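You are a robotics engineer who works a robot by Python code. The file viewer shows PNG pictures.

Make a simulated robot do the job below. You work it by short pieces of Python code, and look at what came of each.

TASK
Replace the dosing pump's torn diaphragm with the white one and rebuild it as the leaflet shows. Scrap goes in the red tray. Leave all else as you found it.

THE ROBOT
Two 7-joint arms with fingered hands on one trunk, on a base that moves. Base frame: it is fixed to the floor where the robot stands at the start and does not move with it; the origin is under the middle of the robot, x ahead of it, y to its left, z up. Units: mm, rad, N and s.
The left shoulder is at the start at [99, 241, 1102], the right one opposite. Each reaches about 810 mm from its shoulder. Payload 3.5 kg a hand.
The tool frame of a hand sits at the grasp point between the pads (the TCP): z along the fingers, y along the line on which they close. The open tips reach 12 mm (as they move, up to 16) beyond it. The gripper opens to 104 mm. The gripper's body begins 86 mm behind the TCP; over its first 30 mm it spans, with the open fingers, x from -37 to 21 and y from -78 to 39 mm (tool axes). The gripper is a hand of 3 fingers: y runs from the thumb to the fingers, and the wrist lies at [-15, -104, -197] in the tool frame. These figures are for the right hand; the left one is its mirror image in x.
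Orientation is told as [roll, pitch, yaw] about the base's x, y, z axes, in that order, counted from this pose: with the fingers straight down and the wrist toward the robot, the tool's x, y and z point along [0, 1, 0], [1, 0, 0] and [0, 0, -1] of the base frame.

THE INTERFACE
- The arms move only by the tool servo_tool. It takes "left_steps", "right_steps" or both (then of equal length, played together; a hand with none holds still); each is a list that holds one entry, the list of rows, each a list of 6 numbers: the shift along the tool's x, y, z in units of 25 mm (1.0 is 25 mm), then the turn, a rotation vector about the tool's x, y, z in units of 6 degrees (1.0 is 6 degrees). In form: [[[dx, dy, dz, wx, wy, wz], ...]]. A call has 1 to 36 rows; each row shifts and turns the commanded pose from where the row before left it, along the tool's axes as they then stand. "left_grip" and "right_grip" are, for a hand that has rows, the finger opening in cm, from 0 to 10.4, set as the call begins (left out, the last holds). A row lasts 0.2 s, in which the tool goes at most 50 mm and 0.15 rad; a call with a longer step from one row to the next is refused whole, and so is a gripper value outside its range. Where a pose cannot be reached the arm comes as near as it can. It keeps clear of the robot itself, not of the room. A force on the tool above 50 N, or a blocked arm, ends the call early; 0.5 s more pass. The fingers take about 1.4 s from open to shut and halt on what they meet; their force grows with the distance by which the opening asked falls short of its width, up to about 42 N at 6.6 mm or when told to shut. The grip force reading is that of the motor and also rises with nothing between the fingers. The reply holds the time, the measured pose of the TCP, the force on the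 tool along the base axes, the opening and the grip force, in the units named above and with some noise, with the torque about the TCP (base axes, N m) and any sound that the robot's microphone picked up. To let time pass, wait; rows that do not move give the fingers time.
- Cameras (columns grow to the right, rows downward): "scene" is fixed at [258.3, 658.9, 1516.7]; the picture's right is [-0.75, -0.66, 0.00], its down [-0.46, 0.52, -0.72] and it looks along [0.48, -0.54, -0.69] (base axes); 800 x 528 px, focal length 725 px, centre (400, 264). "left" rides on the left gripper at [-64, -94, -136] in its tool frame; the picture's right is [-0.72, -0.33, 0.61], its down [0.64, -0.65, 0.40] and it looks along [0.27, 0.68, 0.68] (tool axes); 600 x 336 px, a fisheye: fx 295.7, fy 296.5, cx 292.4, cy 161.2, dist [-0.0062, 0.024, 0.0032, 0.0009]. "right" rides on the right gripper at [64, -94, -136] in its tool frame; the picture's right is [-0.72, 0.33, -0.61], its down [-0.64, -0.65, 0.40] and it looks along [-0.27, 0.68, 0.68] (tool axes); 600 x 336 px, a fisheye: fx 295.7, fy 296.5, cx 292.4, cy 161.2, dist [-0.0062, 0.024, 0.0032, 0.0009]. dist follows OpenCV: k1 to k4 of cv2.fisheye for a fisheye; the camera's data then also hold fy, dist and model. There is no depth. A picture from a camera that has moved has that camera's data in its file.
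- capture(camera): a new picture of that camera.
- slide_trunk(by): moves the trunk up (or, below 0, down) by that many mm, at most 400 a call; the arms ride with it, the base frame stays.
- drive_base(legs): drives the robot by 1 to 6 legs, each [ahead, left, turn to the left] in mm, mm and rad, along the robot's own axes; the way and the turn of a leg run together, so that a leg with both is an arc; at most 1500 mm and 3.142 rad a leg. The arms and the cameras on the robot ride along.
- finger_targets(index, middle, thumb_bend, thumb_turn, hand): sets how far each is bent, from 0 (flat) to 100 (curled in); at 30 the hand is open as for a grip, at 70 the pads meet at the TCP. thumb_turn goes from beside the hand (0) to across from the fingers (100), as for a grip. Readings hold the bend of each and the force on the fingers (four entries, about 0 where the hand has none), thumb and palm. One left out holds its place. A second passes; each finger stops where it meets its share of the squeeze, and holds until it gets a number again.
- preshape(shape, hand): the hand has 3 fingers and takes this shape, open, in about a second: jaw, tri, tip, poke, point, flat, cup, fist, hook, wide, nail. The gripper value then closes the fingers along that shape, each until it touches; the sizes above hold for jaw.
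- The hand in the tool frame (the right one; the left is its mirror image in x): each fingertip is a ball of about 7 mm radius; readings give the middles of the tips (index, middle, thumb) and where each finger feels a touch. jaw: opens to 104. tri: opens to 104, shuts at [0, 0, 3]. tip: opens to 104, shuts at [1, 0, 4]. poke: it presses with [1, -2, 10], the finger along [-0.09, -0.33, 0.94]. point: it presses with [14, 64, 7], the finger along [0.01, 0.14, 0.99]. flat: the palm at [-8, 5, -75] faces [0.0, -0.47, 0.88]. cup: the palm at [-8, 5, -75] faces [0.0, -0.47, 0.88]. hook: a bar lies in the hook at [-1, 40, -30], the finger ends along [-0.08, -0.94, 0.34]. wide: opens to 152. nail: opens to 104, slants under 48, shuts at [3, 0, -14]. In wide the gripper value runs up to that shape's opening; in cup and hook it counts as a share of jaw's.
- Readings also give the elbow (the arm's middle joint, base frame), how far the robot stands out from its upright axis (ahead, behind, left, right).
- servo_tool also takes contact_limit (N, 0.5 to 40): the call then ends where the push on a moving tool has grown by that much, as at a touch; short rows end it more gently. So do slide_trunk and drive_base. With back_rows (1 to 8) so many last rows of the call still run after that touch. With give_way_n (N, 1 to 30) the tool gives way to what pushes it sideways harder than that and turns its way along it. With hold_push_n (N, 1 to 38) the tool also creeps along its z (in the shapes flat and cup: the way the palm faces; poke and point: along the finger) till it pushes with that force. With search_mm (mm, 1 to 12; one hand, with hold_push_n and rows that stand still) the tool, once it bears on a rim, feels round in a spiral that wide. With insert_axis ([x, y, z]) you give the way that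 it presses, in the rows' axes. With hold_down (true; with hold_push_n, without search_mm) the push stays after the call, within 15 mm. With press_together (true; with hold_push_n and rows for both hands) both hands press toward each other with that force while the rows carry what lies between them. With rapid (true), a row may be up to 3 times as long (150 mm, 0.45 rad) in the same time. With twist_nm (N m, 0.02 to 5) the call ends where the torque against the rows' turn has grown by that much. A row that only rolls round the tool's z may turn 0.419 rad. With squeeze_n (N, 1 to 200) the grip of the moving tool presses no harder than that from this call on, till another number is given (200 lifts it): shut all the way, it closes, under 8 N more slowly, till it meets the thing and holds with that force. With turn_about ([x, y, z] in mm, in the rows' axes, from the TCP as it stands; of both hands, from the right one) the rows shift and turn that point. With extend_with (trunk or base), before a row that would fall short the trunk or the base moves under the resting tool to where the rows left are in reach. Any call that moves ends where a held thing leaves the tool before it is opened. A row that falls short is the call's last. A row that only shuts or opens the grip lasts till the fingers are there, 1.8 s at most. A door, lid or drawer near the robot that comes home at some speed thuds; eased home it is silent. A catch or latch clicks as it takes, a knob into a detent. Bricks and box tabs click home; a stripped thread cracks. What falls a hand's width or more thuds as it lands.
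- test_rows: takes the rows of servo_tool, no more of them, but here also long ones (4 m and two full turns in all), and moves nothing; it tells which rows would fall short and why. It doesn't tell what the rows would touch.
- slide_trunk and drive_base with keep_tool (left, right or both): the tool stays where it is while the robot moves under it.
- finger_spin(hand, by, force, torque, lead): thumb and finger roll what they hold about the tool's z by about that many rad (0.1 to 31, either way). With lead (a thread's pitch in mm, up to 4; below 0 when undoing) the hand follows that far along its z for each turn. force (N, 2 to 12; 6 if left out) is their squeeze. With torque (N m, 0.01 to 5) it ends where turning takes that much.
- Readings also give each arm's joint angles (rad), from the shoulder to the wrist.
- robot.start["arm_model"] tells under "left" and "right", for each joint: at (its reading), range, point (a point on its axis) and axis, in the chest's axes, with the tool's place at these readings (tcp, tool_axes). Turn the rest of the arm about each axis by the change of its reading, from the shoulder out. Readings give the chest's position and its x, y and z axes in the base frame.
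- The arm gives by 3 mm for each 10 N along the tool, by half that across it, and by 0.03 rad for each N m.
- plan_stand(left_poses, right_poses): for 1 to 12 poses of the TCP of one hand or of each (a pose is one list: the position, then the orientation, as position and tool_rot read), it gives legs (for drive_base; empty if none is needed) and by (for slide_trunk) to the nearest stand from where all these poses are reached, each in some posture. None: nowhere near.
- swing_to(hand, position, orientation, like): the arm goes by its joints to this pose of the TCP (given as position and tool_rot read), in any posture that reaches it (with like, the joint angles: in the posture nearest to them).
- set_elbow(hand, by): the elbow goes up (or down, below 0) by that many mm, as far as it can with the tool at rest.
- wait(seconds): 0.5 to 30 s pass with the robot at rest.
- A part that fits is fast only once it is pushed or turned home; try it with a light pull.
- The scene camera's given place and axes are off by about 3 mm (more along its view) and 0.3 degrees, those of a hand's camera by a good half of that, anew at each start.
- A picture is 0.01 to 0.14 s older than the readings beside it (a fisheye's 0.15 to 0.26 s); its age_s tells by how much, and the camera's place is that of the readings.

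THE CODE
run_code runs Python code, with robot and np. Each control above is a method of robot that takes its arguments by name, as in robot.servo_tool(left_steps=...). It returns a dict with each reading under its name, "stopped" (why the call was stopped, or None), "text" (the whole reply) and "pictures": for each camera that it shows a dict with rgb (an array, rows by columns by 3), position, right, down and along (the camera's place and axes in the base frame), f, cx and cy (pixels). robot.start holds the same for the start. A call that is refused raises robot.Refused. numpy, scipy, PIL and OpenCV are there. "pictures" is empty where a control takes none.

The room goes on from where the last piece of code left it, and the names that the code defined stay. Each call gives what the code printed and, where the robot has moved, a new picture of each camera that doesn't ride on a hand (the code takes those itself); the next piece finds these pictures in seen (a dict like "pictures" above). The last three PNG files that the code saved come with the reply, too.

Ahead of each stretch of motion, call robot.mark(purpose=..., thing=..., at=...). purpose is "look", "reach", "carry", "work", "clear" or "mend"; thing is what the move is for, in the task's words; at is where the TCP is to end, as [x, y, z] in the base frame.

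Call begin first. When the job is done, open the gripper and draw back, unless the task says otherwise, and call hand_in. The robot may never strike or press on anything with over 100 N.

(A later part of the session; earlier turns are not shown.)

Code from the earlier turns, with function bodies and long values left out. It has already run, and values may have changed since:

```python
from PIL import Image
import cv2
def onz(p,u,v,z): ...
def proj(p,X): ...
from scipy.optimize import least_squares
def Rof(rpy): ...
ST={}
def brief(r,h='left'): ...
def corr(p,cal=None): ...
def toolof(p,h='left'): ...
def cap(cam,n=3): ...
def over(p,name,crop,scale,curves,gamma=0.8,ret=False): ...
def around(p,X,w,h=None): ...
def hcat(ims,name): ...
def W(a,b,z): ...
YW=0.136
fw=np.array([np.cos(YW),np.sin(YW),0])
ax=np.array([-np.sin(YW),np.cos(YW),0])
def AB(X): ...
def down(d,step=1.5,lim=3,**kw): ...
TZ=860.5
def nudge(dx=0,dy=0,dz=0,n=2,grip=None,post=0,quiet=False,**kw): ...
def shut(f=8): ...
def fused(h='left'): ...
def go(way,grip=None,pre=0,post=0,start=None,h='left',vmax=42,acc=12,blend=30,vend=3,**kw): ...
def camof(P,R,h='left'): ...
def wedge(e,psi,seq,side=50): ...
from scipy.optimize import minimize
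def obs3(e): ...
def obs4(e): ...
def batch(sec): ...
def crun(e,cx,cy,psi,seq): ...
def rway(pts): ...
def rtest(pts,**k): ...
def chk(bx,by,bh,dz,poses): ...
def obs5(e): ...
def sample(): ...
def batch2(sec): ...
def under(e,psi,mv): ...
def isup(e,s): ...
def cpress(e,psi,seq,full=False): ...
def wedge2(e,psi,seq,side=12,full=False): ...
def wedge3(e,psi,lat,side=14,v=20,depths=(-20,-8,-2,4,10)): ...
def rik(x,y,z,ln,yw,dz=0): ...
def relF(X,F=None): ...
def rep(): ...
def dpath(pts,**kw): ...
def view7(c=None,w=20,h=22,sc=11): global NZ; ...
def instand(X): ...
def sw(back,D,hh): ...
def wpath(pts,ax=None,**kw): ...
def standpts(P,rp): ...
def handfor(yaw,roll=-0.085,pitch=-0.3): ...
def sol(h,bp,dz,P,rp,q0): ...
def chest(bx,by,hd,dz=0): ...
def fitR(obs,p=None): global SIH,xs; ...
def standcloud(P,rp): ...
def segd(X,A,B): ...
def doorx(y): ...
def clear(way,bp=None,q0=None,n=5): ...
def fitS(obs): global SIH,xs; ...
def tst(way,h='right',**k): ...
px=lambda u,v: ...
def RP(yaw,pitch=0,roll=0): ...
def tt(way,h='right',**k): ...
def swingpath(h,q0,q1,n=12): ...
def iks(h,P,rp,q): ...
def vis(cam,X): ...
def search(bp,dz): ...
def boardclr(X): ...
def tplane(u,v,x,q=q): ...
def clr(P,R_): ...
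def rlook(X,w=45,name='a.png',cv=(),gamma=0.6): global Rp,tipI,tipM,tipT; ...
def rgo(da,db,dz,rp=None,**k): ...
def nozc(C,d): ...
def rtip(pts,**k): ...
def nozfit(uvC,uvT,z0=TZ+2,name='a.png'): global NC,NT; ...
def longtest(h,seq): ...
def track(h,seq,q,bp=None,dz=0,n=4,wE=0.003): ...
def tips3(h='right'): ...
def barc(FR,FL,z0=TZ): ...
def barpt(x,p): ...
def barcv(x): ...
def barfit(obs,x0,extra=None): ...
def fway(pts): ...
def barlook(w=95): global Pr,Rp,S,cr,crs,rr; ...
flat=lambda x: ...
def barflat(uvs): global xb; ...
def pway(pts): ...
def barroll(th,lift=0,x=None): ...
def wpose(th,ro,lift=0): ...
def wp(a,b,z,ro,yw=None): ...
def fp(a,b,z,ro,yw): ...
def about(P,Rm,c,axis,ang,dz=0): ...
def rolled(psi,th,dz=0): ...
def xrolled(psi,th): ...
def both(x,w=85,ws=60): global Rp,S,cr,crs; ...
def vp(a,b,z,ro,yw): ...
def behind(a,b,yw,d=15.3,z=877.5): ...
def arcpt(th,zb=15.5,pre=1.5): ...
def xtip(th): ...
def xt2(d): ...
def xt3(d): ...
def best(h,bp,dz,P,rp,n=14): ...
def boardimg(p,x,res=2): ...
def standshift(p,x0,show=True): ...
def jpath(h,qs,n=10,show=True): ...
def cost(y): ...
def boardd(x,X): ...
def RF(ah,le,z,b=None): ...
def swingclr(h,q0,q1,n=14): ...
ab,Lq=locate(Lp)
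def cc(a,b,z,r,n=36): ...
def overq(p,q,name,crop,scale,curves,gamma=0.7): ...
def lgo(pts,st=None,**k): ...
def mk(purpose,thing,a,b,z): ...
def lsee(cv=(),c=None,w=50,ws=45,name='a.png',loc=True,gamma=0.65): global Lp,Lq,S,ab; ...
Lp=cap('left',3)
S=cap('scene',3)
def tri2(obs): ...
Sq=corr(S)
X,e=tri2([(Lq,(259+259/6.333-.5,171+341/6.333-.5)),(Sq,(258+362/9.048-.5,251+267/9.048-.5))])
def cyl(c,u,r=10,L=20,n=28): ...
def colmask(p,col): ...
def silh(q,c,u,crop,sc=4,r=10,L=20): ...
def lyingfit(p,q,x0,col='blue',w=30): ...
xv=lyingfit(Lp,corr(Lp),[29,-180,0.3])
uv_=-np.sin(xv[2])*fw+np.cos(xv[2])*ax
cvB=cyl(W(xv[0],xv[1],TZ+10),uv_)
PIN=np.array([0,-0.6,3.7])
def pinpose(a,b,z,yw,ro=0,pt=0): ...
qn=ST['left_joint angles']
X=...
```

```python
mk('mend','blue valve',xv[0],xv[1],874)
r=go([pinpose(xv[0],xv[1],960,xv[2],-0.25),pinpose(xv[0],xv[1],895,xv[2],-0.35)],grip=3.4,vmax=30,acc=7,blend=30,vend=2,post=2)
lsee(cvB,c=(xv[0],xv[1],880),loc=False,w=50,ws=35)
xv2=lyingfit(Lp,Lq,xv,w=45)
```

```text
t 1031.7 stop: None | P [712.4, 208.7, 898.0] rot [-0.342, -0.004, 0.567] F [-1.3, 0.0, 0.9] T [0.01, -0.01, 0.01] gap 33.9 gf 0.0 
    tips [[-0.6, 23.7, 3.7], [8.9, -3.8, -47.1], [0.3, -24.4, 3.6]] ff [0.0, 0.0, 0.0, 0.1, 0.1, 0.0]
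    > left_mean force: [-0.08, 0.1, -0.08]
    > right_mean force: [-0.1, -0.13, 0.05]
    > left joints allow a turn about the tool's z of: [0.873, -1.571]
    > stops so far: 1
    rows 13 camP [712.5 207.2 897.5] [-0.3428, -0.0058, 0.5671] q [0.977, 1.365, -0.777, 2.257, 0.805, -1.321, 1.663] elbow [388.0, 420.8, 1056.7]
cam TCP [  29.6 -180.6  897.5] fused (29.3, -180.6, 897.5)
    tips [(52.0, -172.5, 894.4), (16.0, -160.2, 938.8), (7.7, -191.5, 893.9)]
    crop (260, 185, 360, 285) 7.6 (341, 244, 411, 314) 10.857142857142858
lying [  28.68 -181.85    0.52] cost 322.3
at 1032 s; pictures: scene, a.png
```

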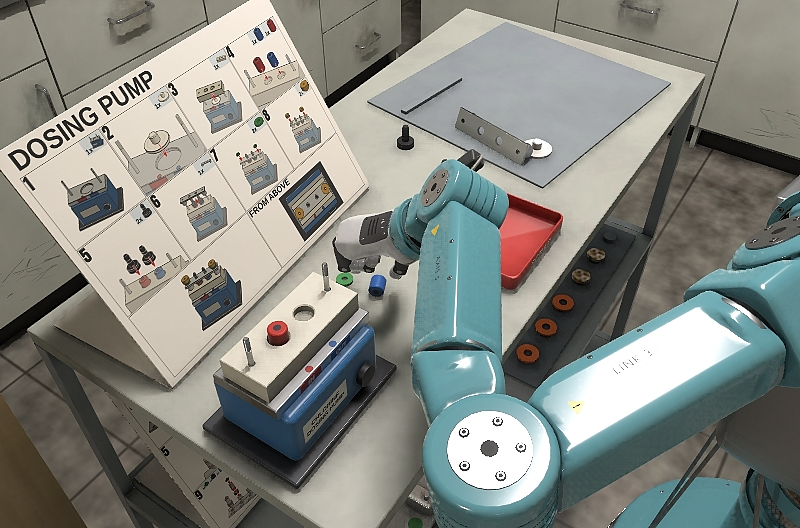

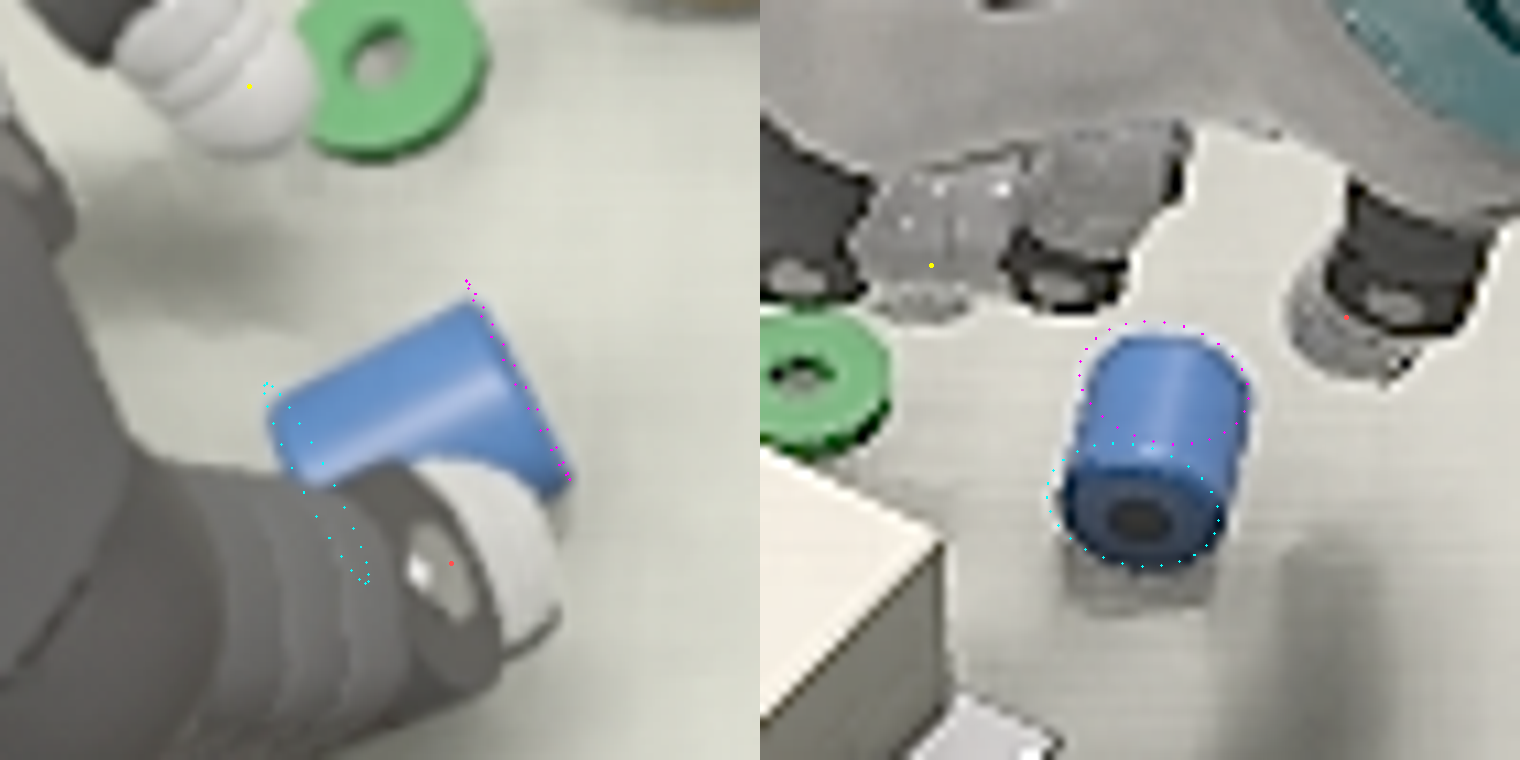

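```python
r=go([pinpose(28.3,-181.2,873.5,0.43,-0.35)],vmax=9,acc=4,vend=2)
r=down(4,step=0.8,lim=1.5)
lsee(cyl(W(28.3,-181.5,870),uv_,9.5,20.5),c=(28.3,-181.5,872),loc=False,w=50,ws=35)
```

```text
t 1032.8 stop: None | P [710.1, 208.9, 879.2] rot [-0.353, 0.003, 0.582] F [-0.1, -0.1, 0.5] T [0.02, 0.01, 0.01] gap 33.9 gf 0.0 
    tips [[-0.6, 23.7, 3.7], [8.9, -3.8, -47.1], [0.3, -24.4, 3.6]] ff [0.0, 0.1, 0.1, 0.0, 0.0, 0.1]
    > left joints allow a turn about the tool's z of: [0.698, -1.571]
    > stops so far: 1
    rows 4 camP [710.2 208.5 878. ] [-0.3529, 0.0045, 0.5776] q [0.925, 1.372, -0.799, 2.253, 0.75, -1.267, 1.707] elbow [388.0, 423.6, 1054.2]
t 1034.2 stop: None | P [711.7, 210.1, 873.5] rot [-0.351, 0.005, 0.582] F [0.0, 0.3, 0.1] T [0.0, -0.02, 0.03] gap 33.9 gf 0.0 
    tips [[-0.6, 23.7, 3.7], [8.9, -3.8, -47.1], [0.3, -24.4, 3.6]] ff [0.1, 0.0, 0.0, 0.0, 0.0, 0.0]
    > left joints allow a turn about the tool's z of: [0.698, -1.571]
    > stops so far: 1
    camP [711.3 209.  873.9] [-0.3522, 0.0046, 0.5785]
cam TCP [  28.7 -178.7  873.9] fused (28.6, -178.9, 873.5)
    tips [(51.0, -170.4, 870.5), (15.1, -157.9, 915.1), (7.0, -189.8, 870.5)]
    crop (256, 174, 356, 274) 7.6 (341, 248, 411, 318) 10.857142857142858
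at 1034 s; pictures: scene, a.png
```

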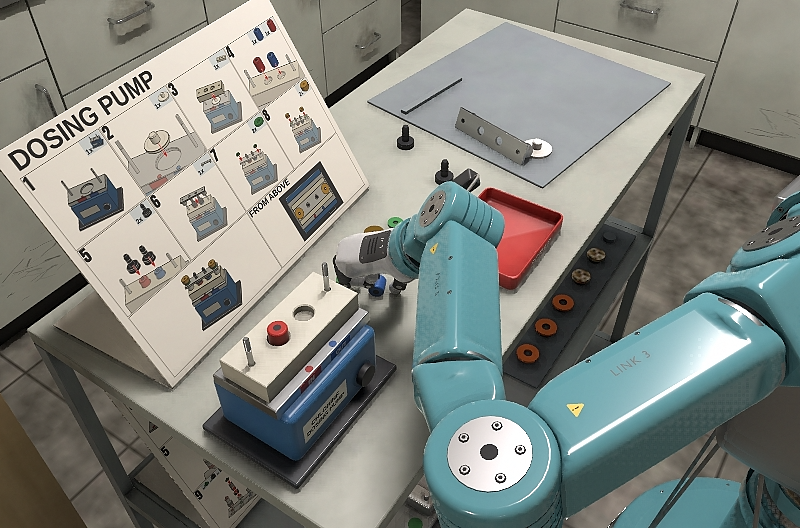

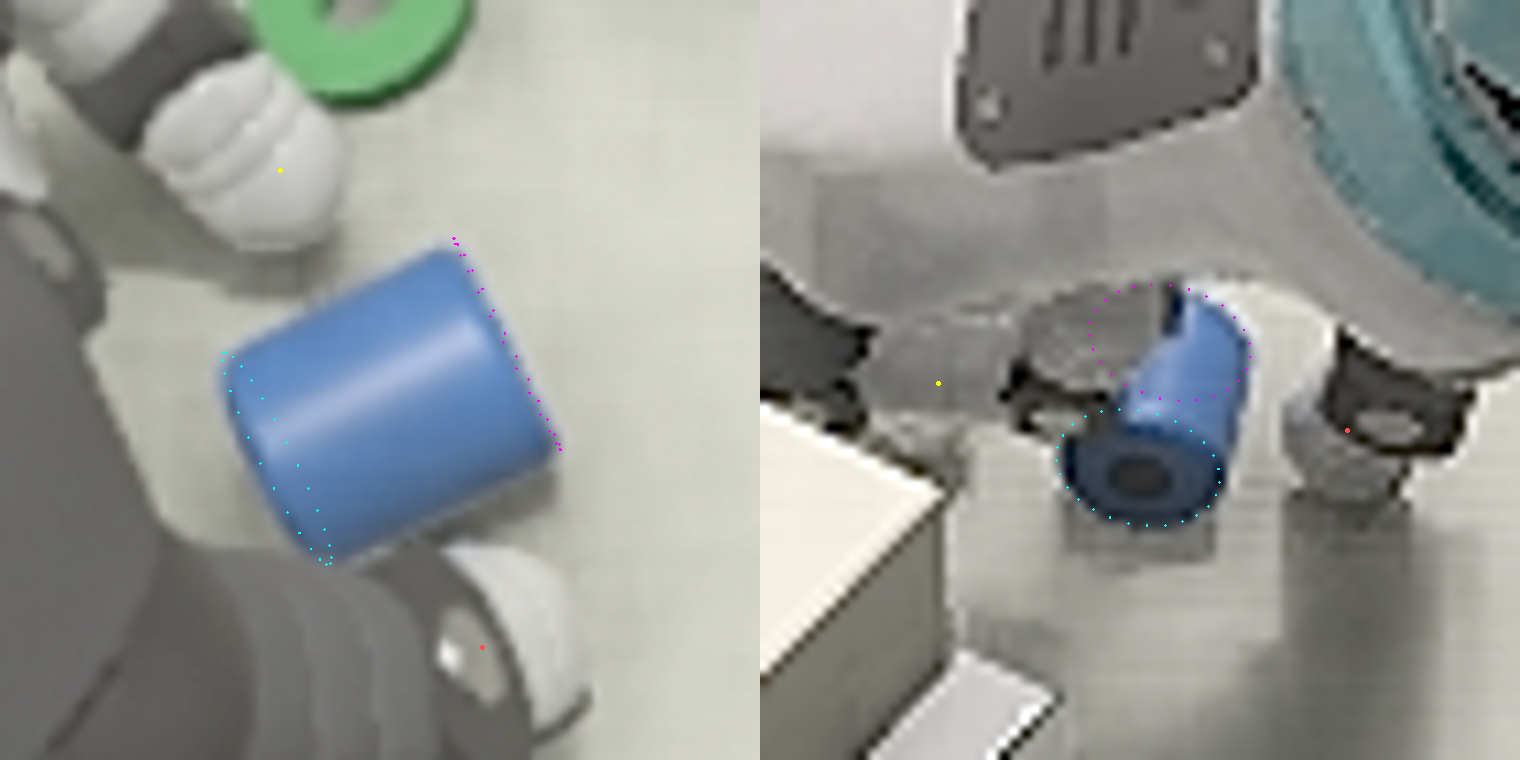

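```python
r=down(0.7,step=0.7,lim=1.5)
shut(6)
r=nudge(n=1,post=2)
lsee(cyl(W(28.3,-181.5,870),uv_,9.5,20.5),c=(28.3,-181.5,872),loc=False,w=50,ws=35)
```

```text
t 1034.7 stop: None | P [711.9, 209.9, 872.6] rot [-0.353, 0.003, 0.578] F [0.5, 0.2, 0.2] T [-0.03, 0.01, 0.03] gap 33.9 gf 0.1 
    tips [[-0.6, 23.7, 3.7], [8.9, -3.8, -47.1], [0.3, -24.4, 3.6]] ff [0.1, 0.0, 0.0, 0.0, 0.0, 0.0]
    > left joints allow a turn about the tool's z of: [0.698, -1.571]
    > stops so far: 1
    camP [711.3 208.  873.2] [-0.3536, 0.0042, 0.5755]
t 1036.1 stop: None | P [712.0, 209.9, 872.6] rot [-0.353, 0.003, 0.578] F [0.2, 1.2, -0.8] T [-0.01, 0.01, -0.01] gap 18.1 gf 6.3 
    tips [[0.0, 15.2, 3.5], [9.3, -3.2, -49.3], [-0.1, -15.6, 3.3]] ff [4.9, 0.0, 0.0, 0.0, 4.9, 0.0]
    > left_mean force: [0.07, -0.23, 0.17]
    > left_touch: [[0.5, 9.9, 4.4], -, [0.3, -10.1, 3.1]]
    > right_mean force: [0.07, 0.16, 0.0]
    > left joints allow a turn about the tool's z of: [0.698, -1.571]
    > stops so far: 1
t 1036.9 stop: None | P [711.9, 209.8, 872.6] rot [-0.353, 0.004, 0.578] F [0.0, -0.5, -0.6] T [-0.02, 0.03, 0.01] gap 16.8 gf 6.1 
    tips [[0.0, 15.2, 3.5], [8.9, -3.0, -54.9], [-0.1, -15.6, 3.3]] ff [5.2, 0.0, 0.0, 0.1, 5.2, 0.0]
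    > left_mean force: [-0.04, -0.12, 0.23]
    > left_touch: [[0.3, 9.8, 3.5], -, [-0.1, -8.7, 2.5]]
    > right_mean force: [-0.19, -0.26, 0.01]
    > left joints allow a turn about the tool's z of: [0.698, -1.571]
    > stops so far: 1
cam TCP [  28.5 -179.7  873.1] fused (28.6, -179.6, 872.6)
    tips [(42.8, -174.4, 869.8), (14.5, -156.0, 921.5), (14.8, -187.4, 870.1)]
    crop (254, 174, 354, 274) 7.6 (341, 248, 411, 318) 10.857142857142858
at 1037 s; pictures: scene, a.png
```

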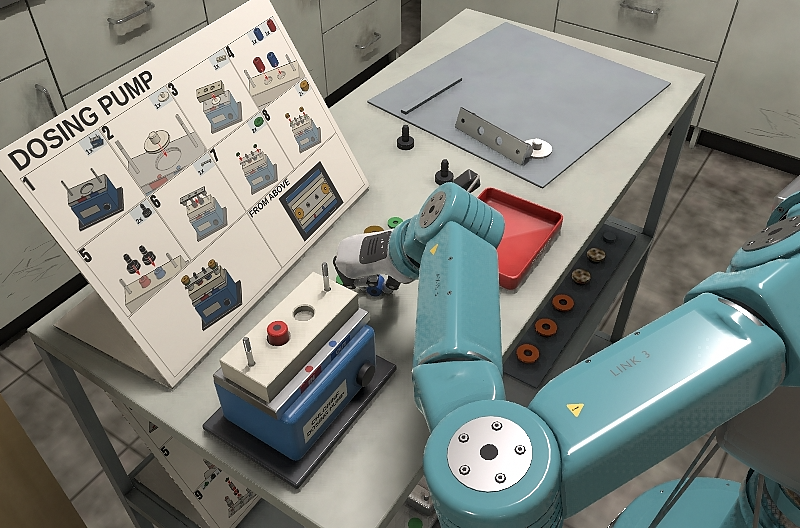

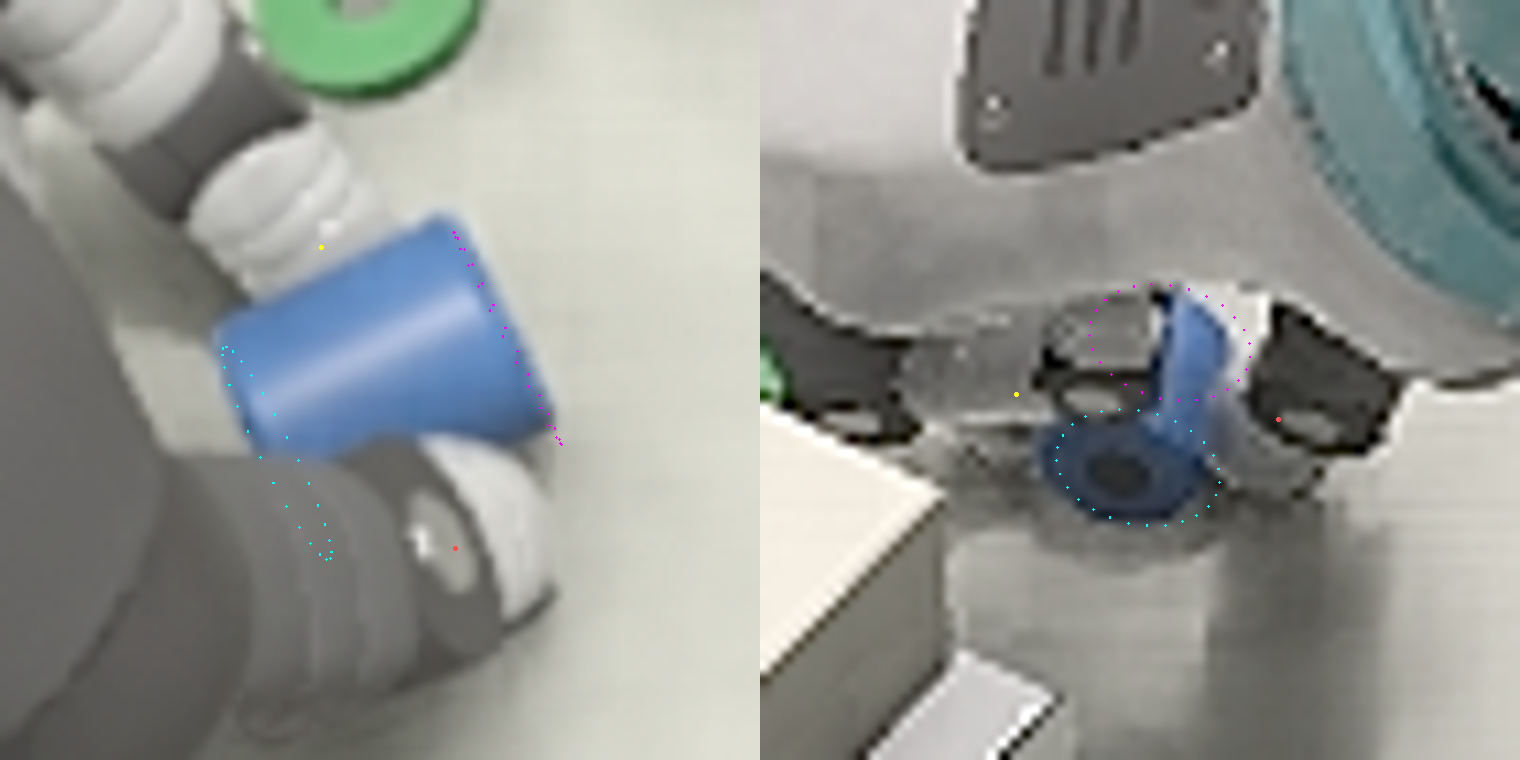

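```python
Lh0=Lp
mk('mend','blue valve',60,-345,876)
wayV=[pinpose(29,-182,890,0.40,-0.30),pinpose(36,-230,898,0.1,0.15),pinpose(50,-305,898,-0.25,0.65),pinpose(60,-345,882,-0.4,0.87)]
r=go(wayV,vmax=34,acc=6,blend=[15,50,40],vend=2,post=2)
uu=Rof(toolof(robot.capture(camera='left')['pictures']['left'])[1])@(Rof(RP(YW+0.43,0,-0.35)).T@uv_)
lsee(cyl(W(60,-345,882),uu,9.5,20.5),c=(60,-345,878),loc=False,w=50,ws=35);print(uu)
```

```text
t 1041.7 stop: None | P [766.1, 47.2, 885.6] rot [0.867, -0.002, -0.253] F [-0.5, 0.0, -0.4] T [0.01, 0.0, 0.01] gap 16.8 gf 6.0 
    tips [[0.0, 15.2, 3.5], [9.4, -2.9, -58.4], [-0.1, -15.6, 3.3]] ff [5.2, 0.0, 0.0, 0.0, 5.2, 0.1]
    > left_mean force: [0.14, 0.12, -0.59]
    > left_touch: [[-0.1, 9.0, 3.4], -, [-0.3, -9.0, 3.1]]
    > right_mean force: [0.12, -0.08, 0.25]
    > left joints allow a turn about the tool's z of: [2.443, -1.396]
    > stops so far: 1
    rows 21 camP [766.2  45.8 884.6] [0.8656, -0.0001, -0.2529] q [1.52, 0.426, -1.506, 1.813, 0.333, -1.955, 0.703] elbow [575.1, 209.1, 1027.6]
cam TCP [  59.6 -348.1  884.6] fused (59.3, -348.1, 884.8)
    tips [(74.6, -351.5, 882.3), (42.1, -382.4, 929.6), (46.2, -339.8, 882.4)]
    crop (261, 174, 361, 274) 7.6 (389, 167, 459, 237) 10.857142857142858
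[0.09 0.34 0.94]
at 1042 s; pictures: scene, a.png
```

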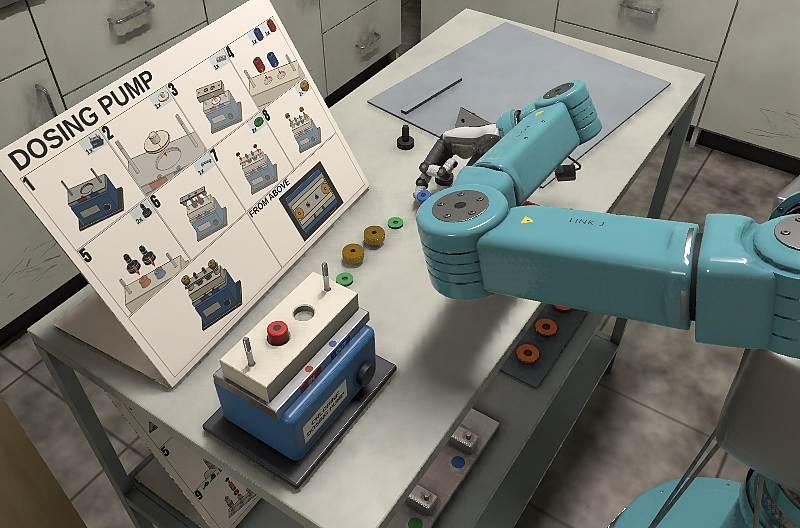

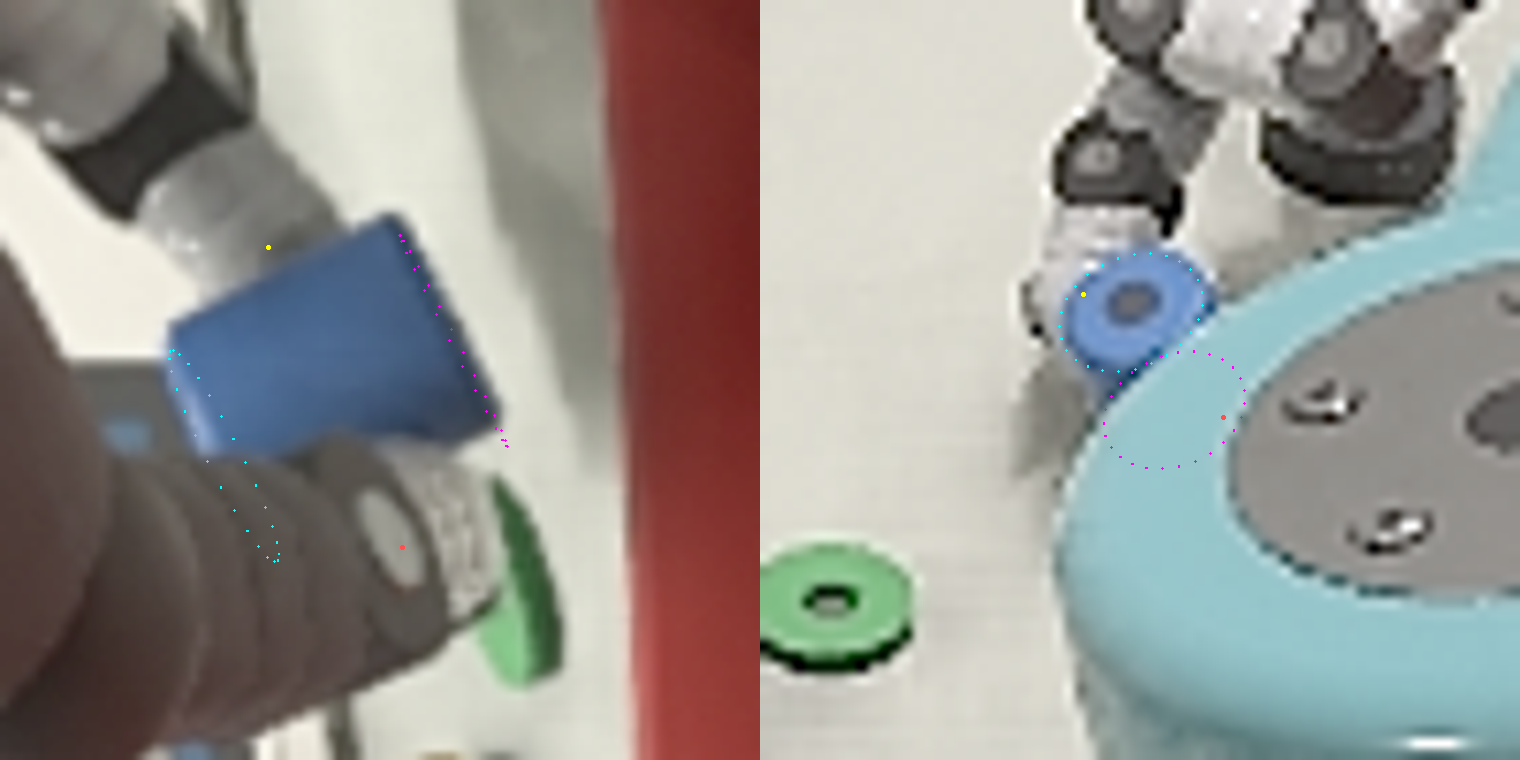

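```python
r=down(10.5,step=1.3,lim=1.2)
r=nudge(n=1,post=2)
lsee(cyl(W(60.5,-345,871),[0,0,1],9.5,20.5),c=(60,-345,872),loc=False,w=50,ws=35)
```

```text
t 1044.1 stop: stopped in row 9 (left hand): the force on the tool changed by as much as was asked; the commanded pose now lies on the row's line, as far along as the tool got | P [765.9, 46.9, 875.7] rot [0.866, 0.0, -0.254] F [1.2, -0.4, 0.7] T [0.02, 0.01, 0.01] gap 17.2 gf 6.2 
    tips [[0.0, 15.2, 3.5], [9.4, -2.9, -58.4], [-0.1, -15.6, 3.3]] ff [5.2, 0.0, 0.0, 0.0, 5.3, 0.0]
    > left_touch: [[-0.1, 10.7, 3.6], -, [0.1, -9.1, 2.4]]
    > left joints allow a turn about the tool's z of: [2.443, -0.175]
    > stops so far: 1
    > stopped in row 9 (left hand): the force on the tool changed by as much as was asked; the commanded pose now lies on the row's line, as far along as the tool got
    camP [766.6  44.9 873.6] [0.8648, -0.0005, -0.2545]
t 1044.8 stop: None | P [765.9, 46.9, 875.7] rot [0.866, 0.0, -0.254] F [0.1, 0.0, 1.0] T [-0.01, 0.0, 0.0] gap 17.2 gf 6.6 
    tips [[0.0, 15.2, 3.5], [9.4, -2.9, -58.4], [-0.1, -15.6, 3.3]] ff [5.3, 0.1, 0.0, 0.0, 5.4, 0.0]
    > left_mean force: [-0.07, 0.05, 0.77]
    > left_touch: [[0.7, 9.7, 3.2], -, [0.4, -8.3, 3.2]]
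    > right_mean force: [-0.06, 0.02, -0.06]
    > left joints allow a turn about the tool's z of: [2.443, -0.175]
    > stops so far: 1
cam TCP [  59.8 -349.1  873.6] fused (59.3, -348.7, 874.4)
    tips [(74.8, -352.5, 871.3), (42.2, -383.3, 918.6), (46.4, -340.8, 871.4)]
    crop (253, 178, 353, 278) 7.6 (389, 170, 459, 240) 10.857142857142858
at 1045 s; pictures: scene, a.png
```

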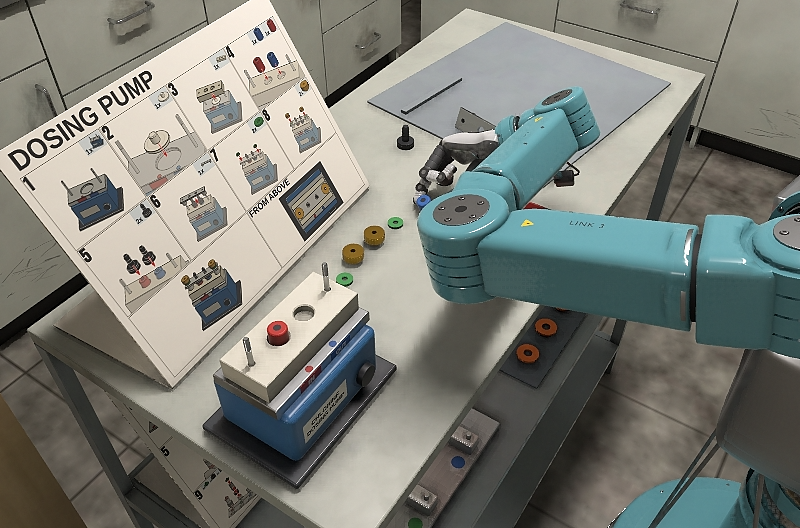

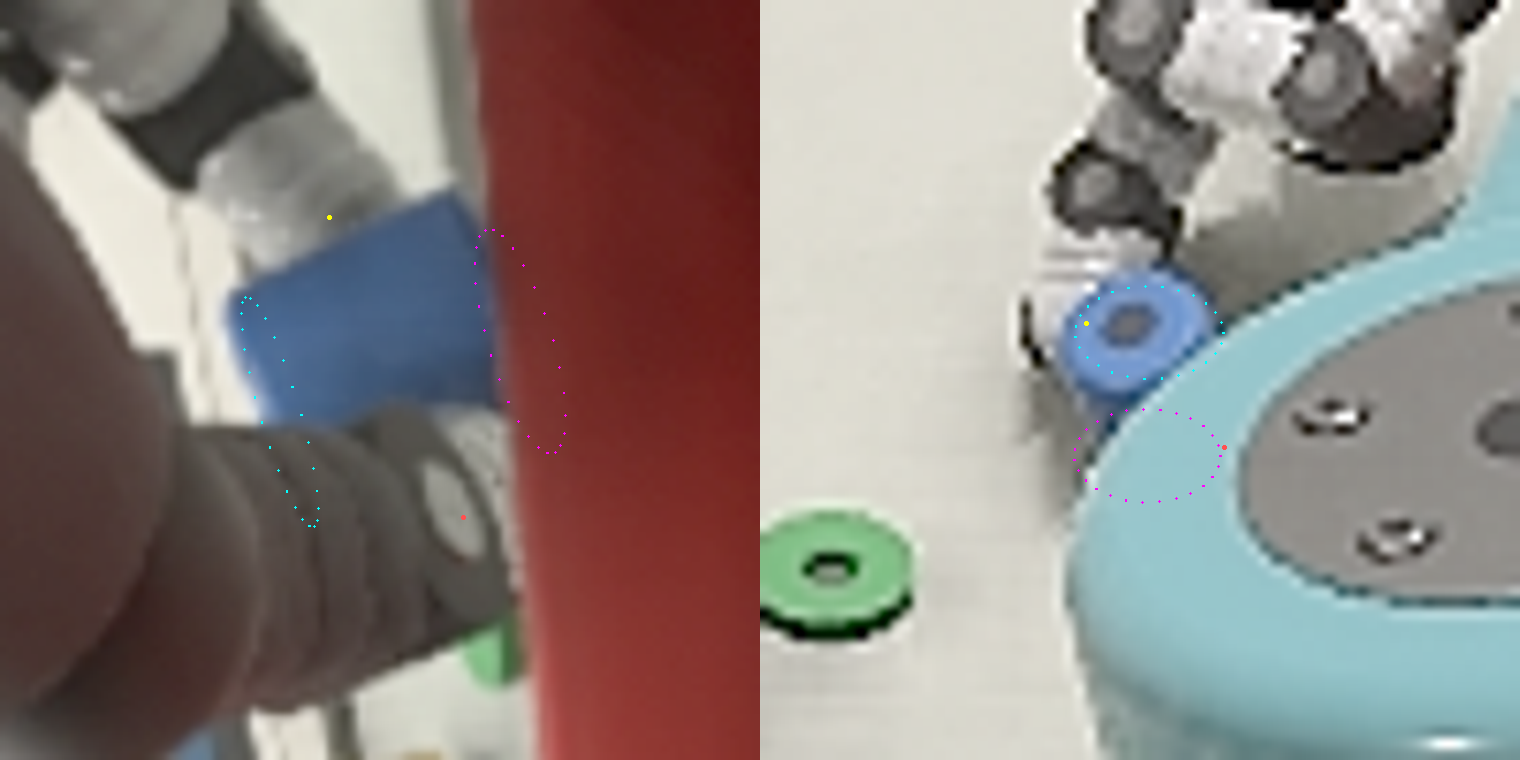

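```python
r=nudge(n=1,post=3,grip=3.2)
lsee(cyl(W(60.5,-346,871),[0,0,1],9.5,20.5),c=(60,-345,872),loc=False,w=50,ws=35)
```

```text
t 1046.8 stop: None | P [765.9, 47.0, 875.6] rot [0.866, 0.0, -0.254] F [0.0, 0.3, 0.8] T [-0.01, -0.05, -0.01] gap 32.1 gf 0.0 
    tips [[-0.1, 22.9, 4.2], [8.5, -4.7, -47.4], [0.3, -22.1, 2.5]] ff [0.0, 0.1, 0.0, 0.0, 0.0, 0.0]
    > left_mean force: [0.11, 0.21, 0.12]
    > right_mean force: [-0.14, -0.06, -0.16]
    > left joints allow a turn about the tool's z of: [2.443, -0.175]
    > stops so far: 1
cam TCP [  59.9 -349.   873.5] fused (59.3, -348.6, 874.3)
    tips [(82.2, -355.0, 870.7), (43.7, -375.3, 910.7), (40.3, -338.5, 872.1)]
    crop (253, 178, 353, 278) 7.6 (389, 170, 459, 240) 10.857142857142858
at 1047 s; pictures: scene, a.png
```

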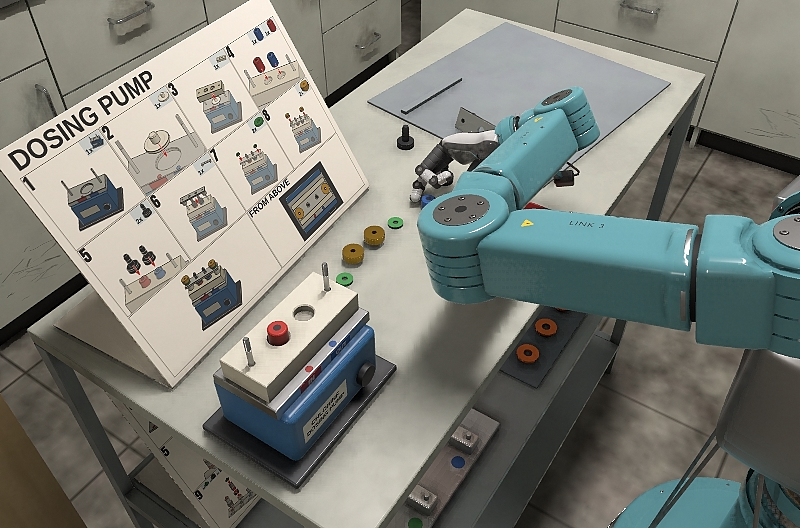

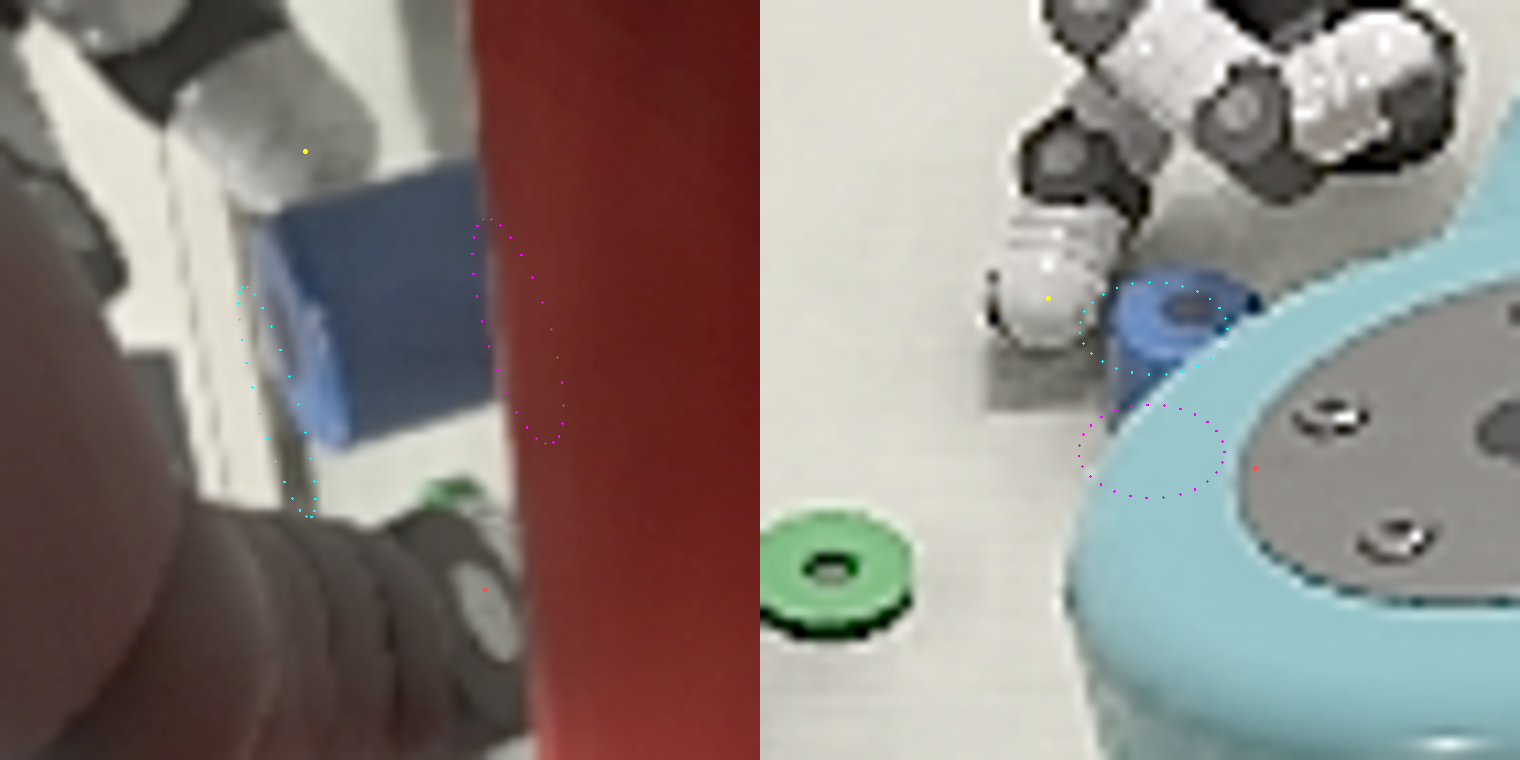

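```python
mk('reach','pump head',0,0,982)
Pn_,rn_=fused()
r=go([(Pn_+[0,0,35],rn_),(W(45,-290,985),RP(YW-0.25,0,0.5)),(W(10,-110,1065),RP(YW,0,0.05)),(W(0,-1,1062),RP(YW))],vmax=40,acc=8,blend=[20,60,50],vend=3)
if not r['stopped']:
    r=brief(robot.preshape(shape='jaw',hand='left'))
    lsee([np.vstack([np.linspace(W(28*i,70*j,z),W(28*k,70*l,z),40) for z in (986,) for i,j,k,l in ((1,1,1,-1),(1,-1,-1,-1),(-1,-1,-1,1),(-1,1,1,1))]),cc(0,-58,1021.5,3,12),cc(0,-19,986,10.5)],c=(0,-10,990),w=95,ws=85)
```

```text
t 1050.7 stop: None | P [659.4, 381.2, 1064.5] rot [0.011, -0.001, 0.141] F [0.0, -0.3, 0.7] T [-0.01, 0.02, 0.01] gap 32.1 gf 0.0 
    tips [[-0.1, 22.9, 4.2], [8.5, -4.7, -47.4], [0.3, -22.1, 2.5]] ff [0.1, 0.0, 0.0, 0.0, 0.0, 0.0]
    > left joints allow a turn about the tool's z of: [1.571, -0.873]
    > stops so far: 1
    rows 18 camP [ 657.5  381.1 1063.9] [0.0076, -0.0008, 0.1376] q [1.772, 1.651, -0.993, 1.878, 1.449, -1.52, 0.436] elbow [324.3, 439.9, 1117.3]
t 1051.6 stop: None | P [659.5, 381.0, 1064.4] rot [0.011, -0.001, 0.141] F [0.0, -0.3, -0.1] T [-0.03, -0.02, 0.03] gap 95.4 gf 0.1 
    tips [[-5.2, 57.1, 3.3], [10.8, 51.6, 5.5], [-0.5, -58.1, 2.5]] ff [0.0, 0.1, 0.0, 0.0, 0.1, 0.0]
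    > stops so far: 1
    red (array([370.99, 298.  ]), 54)    blue (array([407.68, 273.25]), 58)
    shift [ 1.44 -0.74  0.16] res [-0.08 -0.12  0.09  0.07] TCP a,b,z [   1.5    -1.88 1064.02] yaw -0.0055
    tips [(58.6, -7.4, 1060.7), (53.2, 8.7, 1058.6), (-56.6, -2.0, 1061.5)]
    crop (270, 146, 460, 336) 4.0 (211, 229, 381, 399) 4.470588235294118
at 1052 s; pictures: scene, a.png
```

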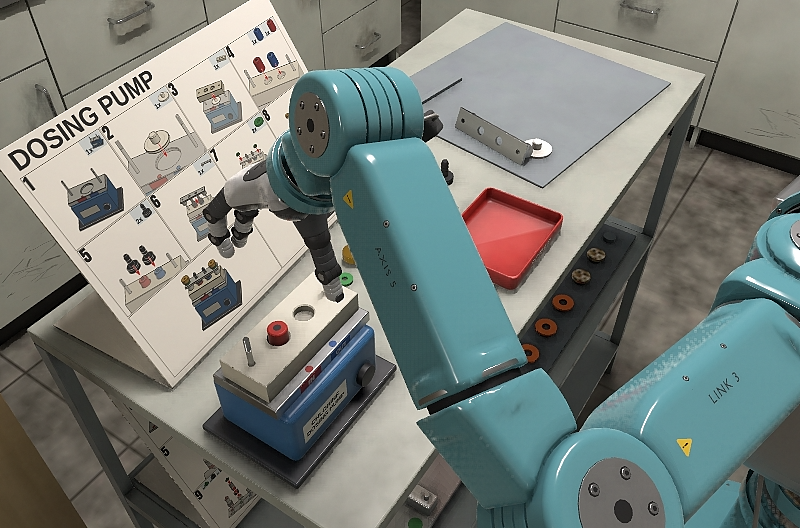

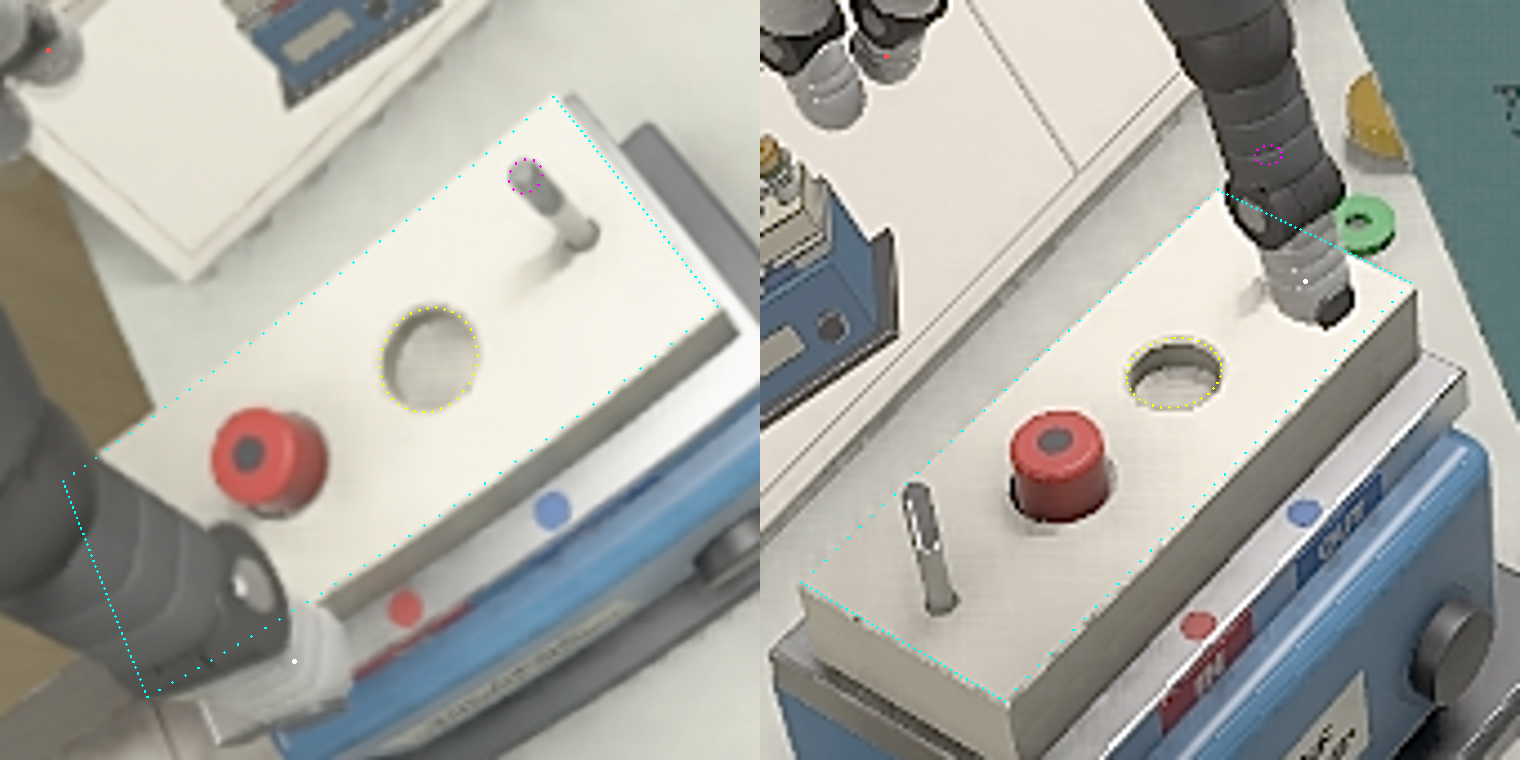

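```python
headcv=lambda a=0,b=0,z=986:np.vstack([np.linspace(W(a+28*i,b+70*j,z),W(a+28*k,b+70*l,z),40) for i,j,k,l in ((1,1,1,-1),(1,-1,-1,-1),(-1,-1,-1,1),(-1,1,1,1))])
r=lgo([(0,-0.7,979,0)],st=ab,grip=7.4,vmax=22,acc=7,vend=2)
if not r['stopped']:
    shut(18);r=nudge(n=1,post=1)
    lsee([headcv(),cc(0,-58,1021.5,3,12),cc(0,-19,986,10.5)],c=(0,-10,985),w=95,ws=85)
```

```text
t 1053.9 stop: None | P [656.2, 381.6, 980.0] rot [-0.008, -0.001, 0.148] F [0.1, 1.1, 0.5] T [0.01, 0.0, -0.03] gap 73.0 gf 0.1 
    tips [[-5.8, 44.5, 4.4], [11.9, 43.6, 4.4], [0.1, -45.4, 3.3]] ff [0.0, 0.1, 0.1, 0.0, 0.0, 0.0]
    > left joints allow a turn about the tool's z of: [1.92, -1.222]
    > stops so far: 1
    rows 8 camP [656.7 381.4 976.9] [-0.009, -0.0001, 0.1479] q [1.628, 1.794, -1.182, 2.0, 1.405, -1.182, 0.506] elbow [280.6, 442.3, 1118.3]
t 1055.3 stop: None | P [656.1, 381.7, 979.9] rot [-0.008, -0.001, 0.148] F [-0.7, 0.4, 0.1] T [0.02, -0.03, -0.03] gap 53.9 gf 18.3 
    tips [[-6.2, 33.8, 3.8], [11.8, 35.0, 4.6], [-0.1, -34.2, 3.2]] ff [6.1, 3.8, 0.0, 0.0, 10.5, 0.0]
    > left_mean force: [0.34, -0.02, 0.01]
    > left_touch: [[-5.7, 29.5, 3.4], [11.1, 30.0, 3.7], [0.1, -27.5, 2.7]]
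    > right_mean force: [-0.35, -0.11, 0.28]
    > left joints allow a turn about the tool's z of: [1.92, -1.222]
    > stops so far: 1
t 1055.8 stop: None | P [656.3, 381.9, 980.2] rot [-0.008, -0.001, 0.148] F [0.6, -0.4, -1.0] T [0.05, 0.01, 0.04] gap 51.3 gf 18.5 
    tips [[-6.2, 33.8, 3.8], [10.7, 34.0, 4.1], [0.1, -33.1, 3.1]] ff [10.2, 6.5, 0.0, 0.0, 16.3, 0.0]
    > left_mean force: [-0.01, -0.19, 0.37]
    > left_touch: [[-6.3, 30.6, 4.5], [10.1, 29.4, 4.0], [0.0, -28.0, 2.8]]
    > right_mean force: [-0.32, -0.06, 0.48]
    > left joints allow a turn about the tool's z of: [1.92, -1.222]
    > stops so far: 1
    red None    blue (array([363.44, 257.55]), 118)
    shift [ 0.26 -0.19  0.02] res [ 0. -0.] TCP a,b,z [ -0.18  -0.11 977.18] yaw 0.0036
    tips [(33.6, -6.2, 973.4), (33.8, 10.7, 973.0), (-33.3, -0.2, 974.1)]
    crop (210, 114, 400, 304) 4.0 (212, 233, 382, 403) 4.470588235294118
at 1056 s; pictures: scene, a.png
```

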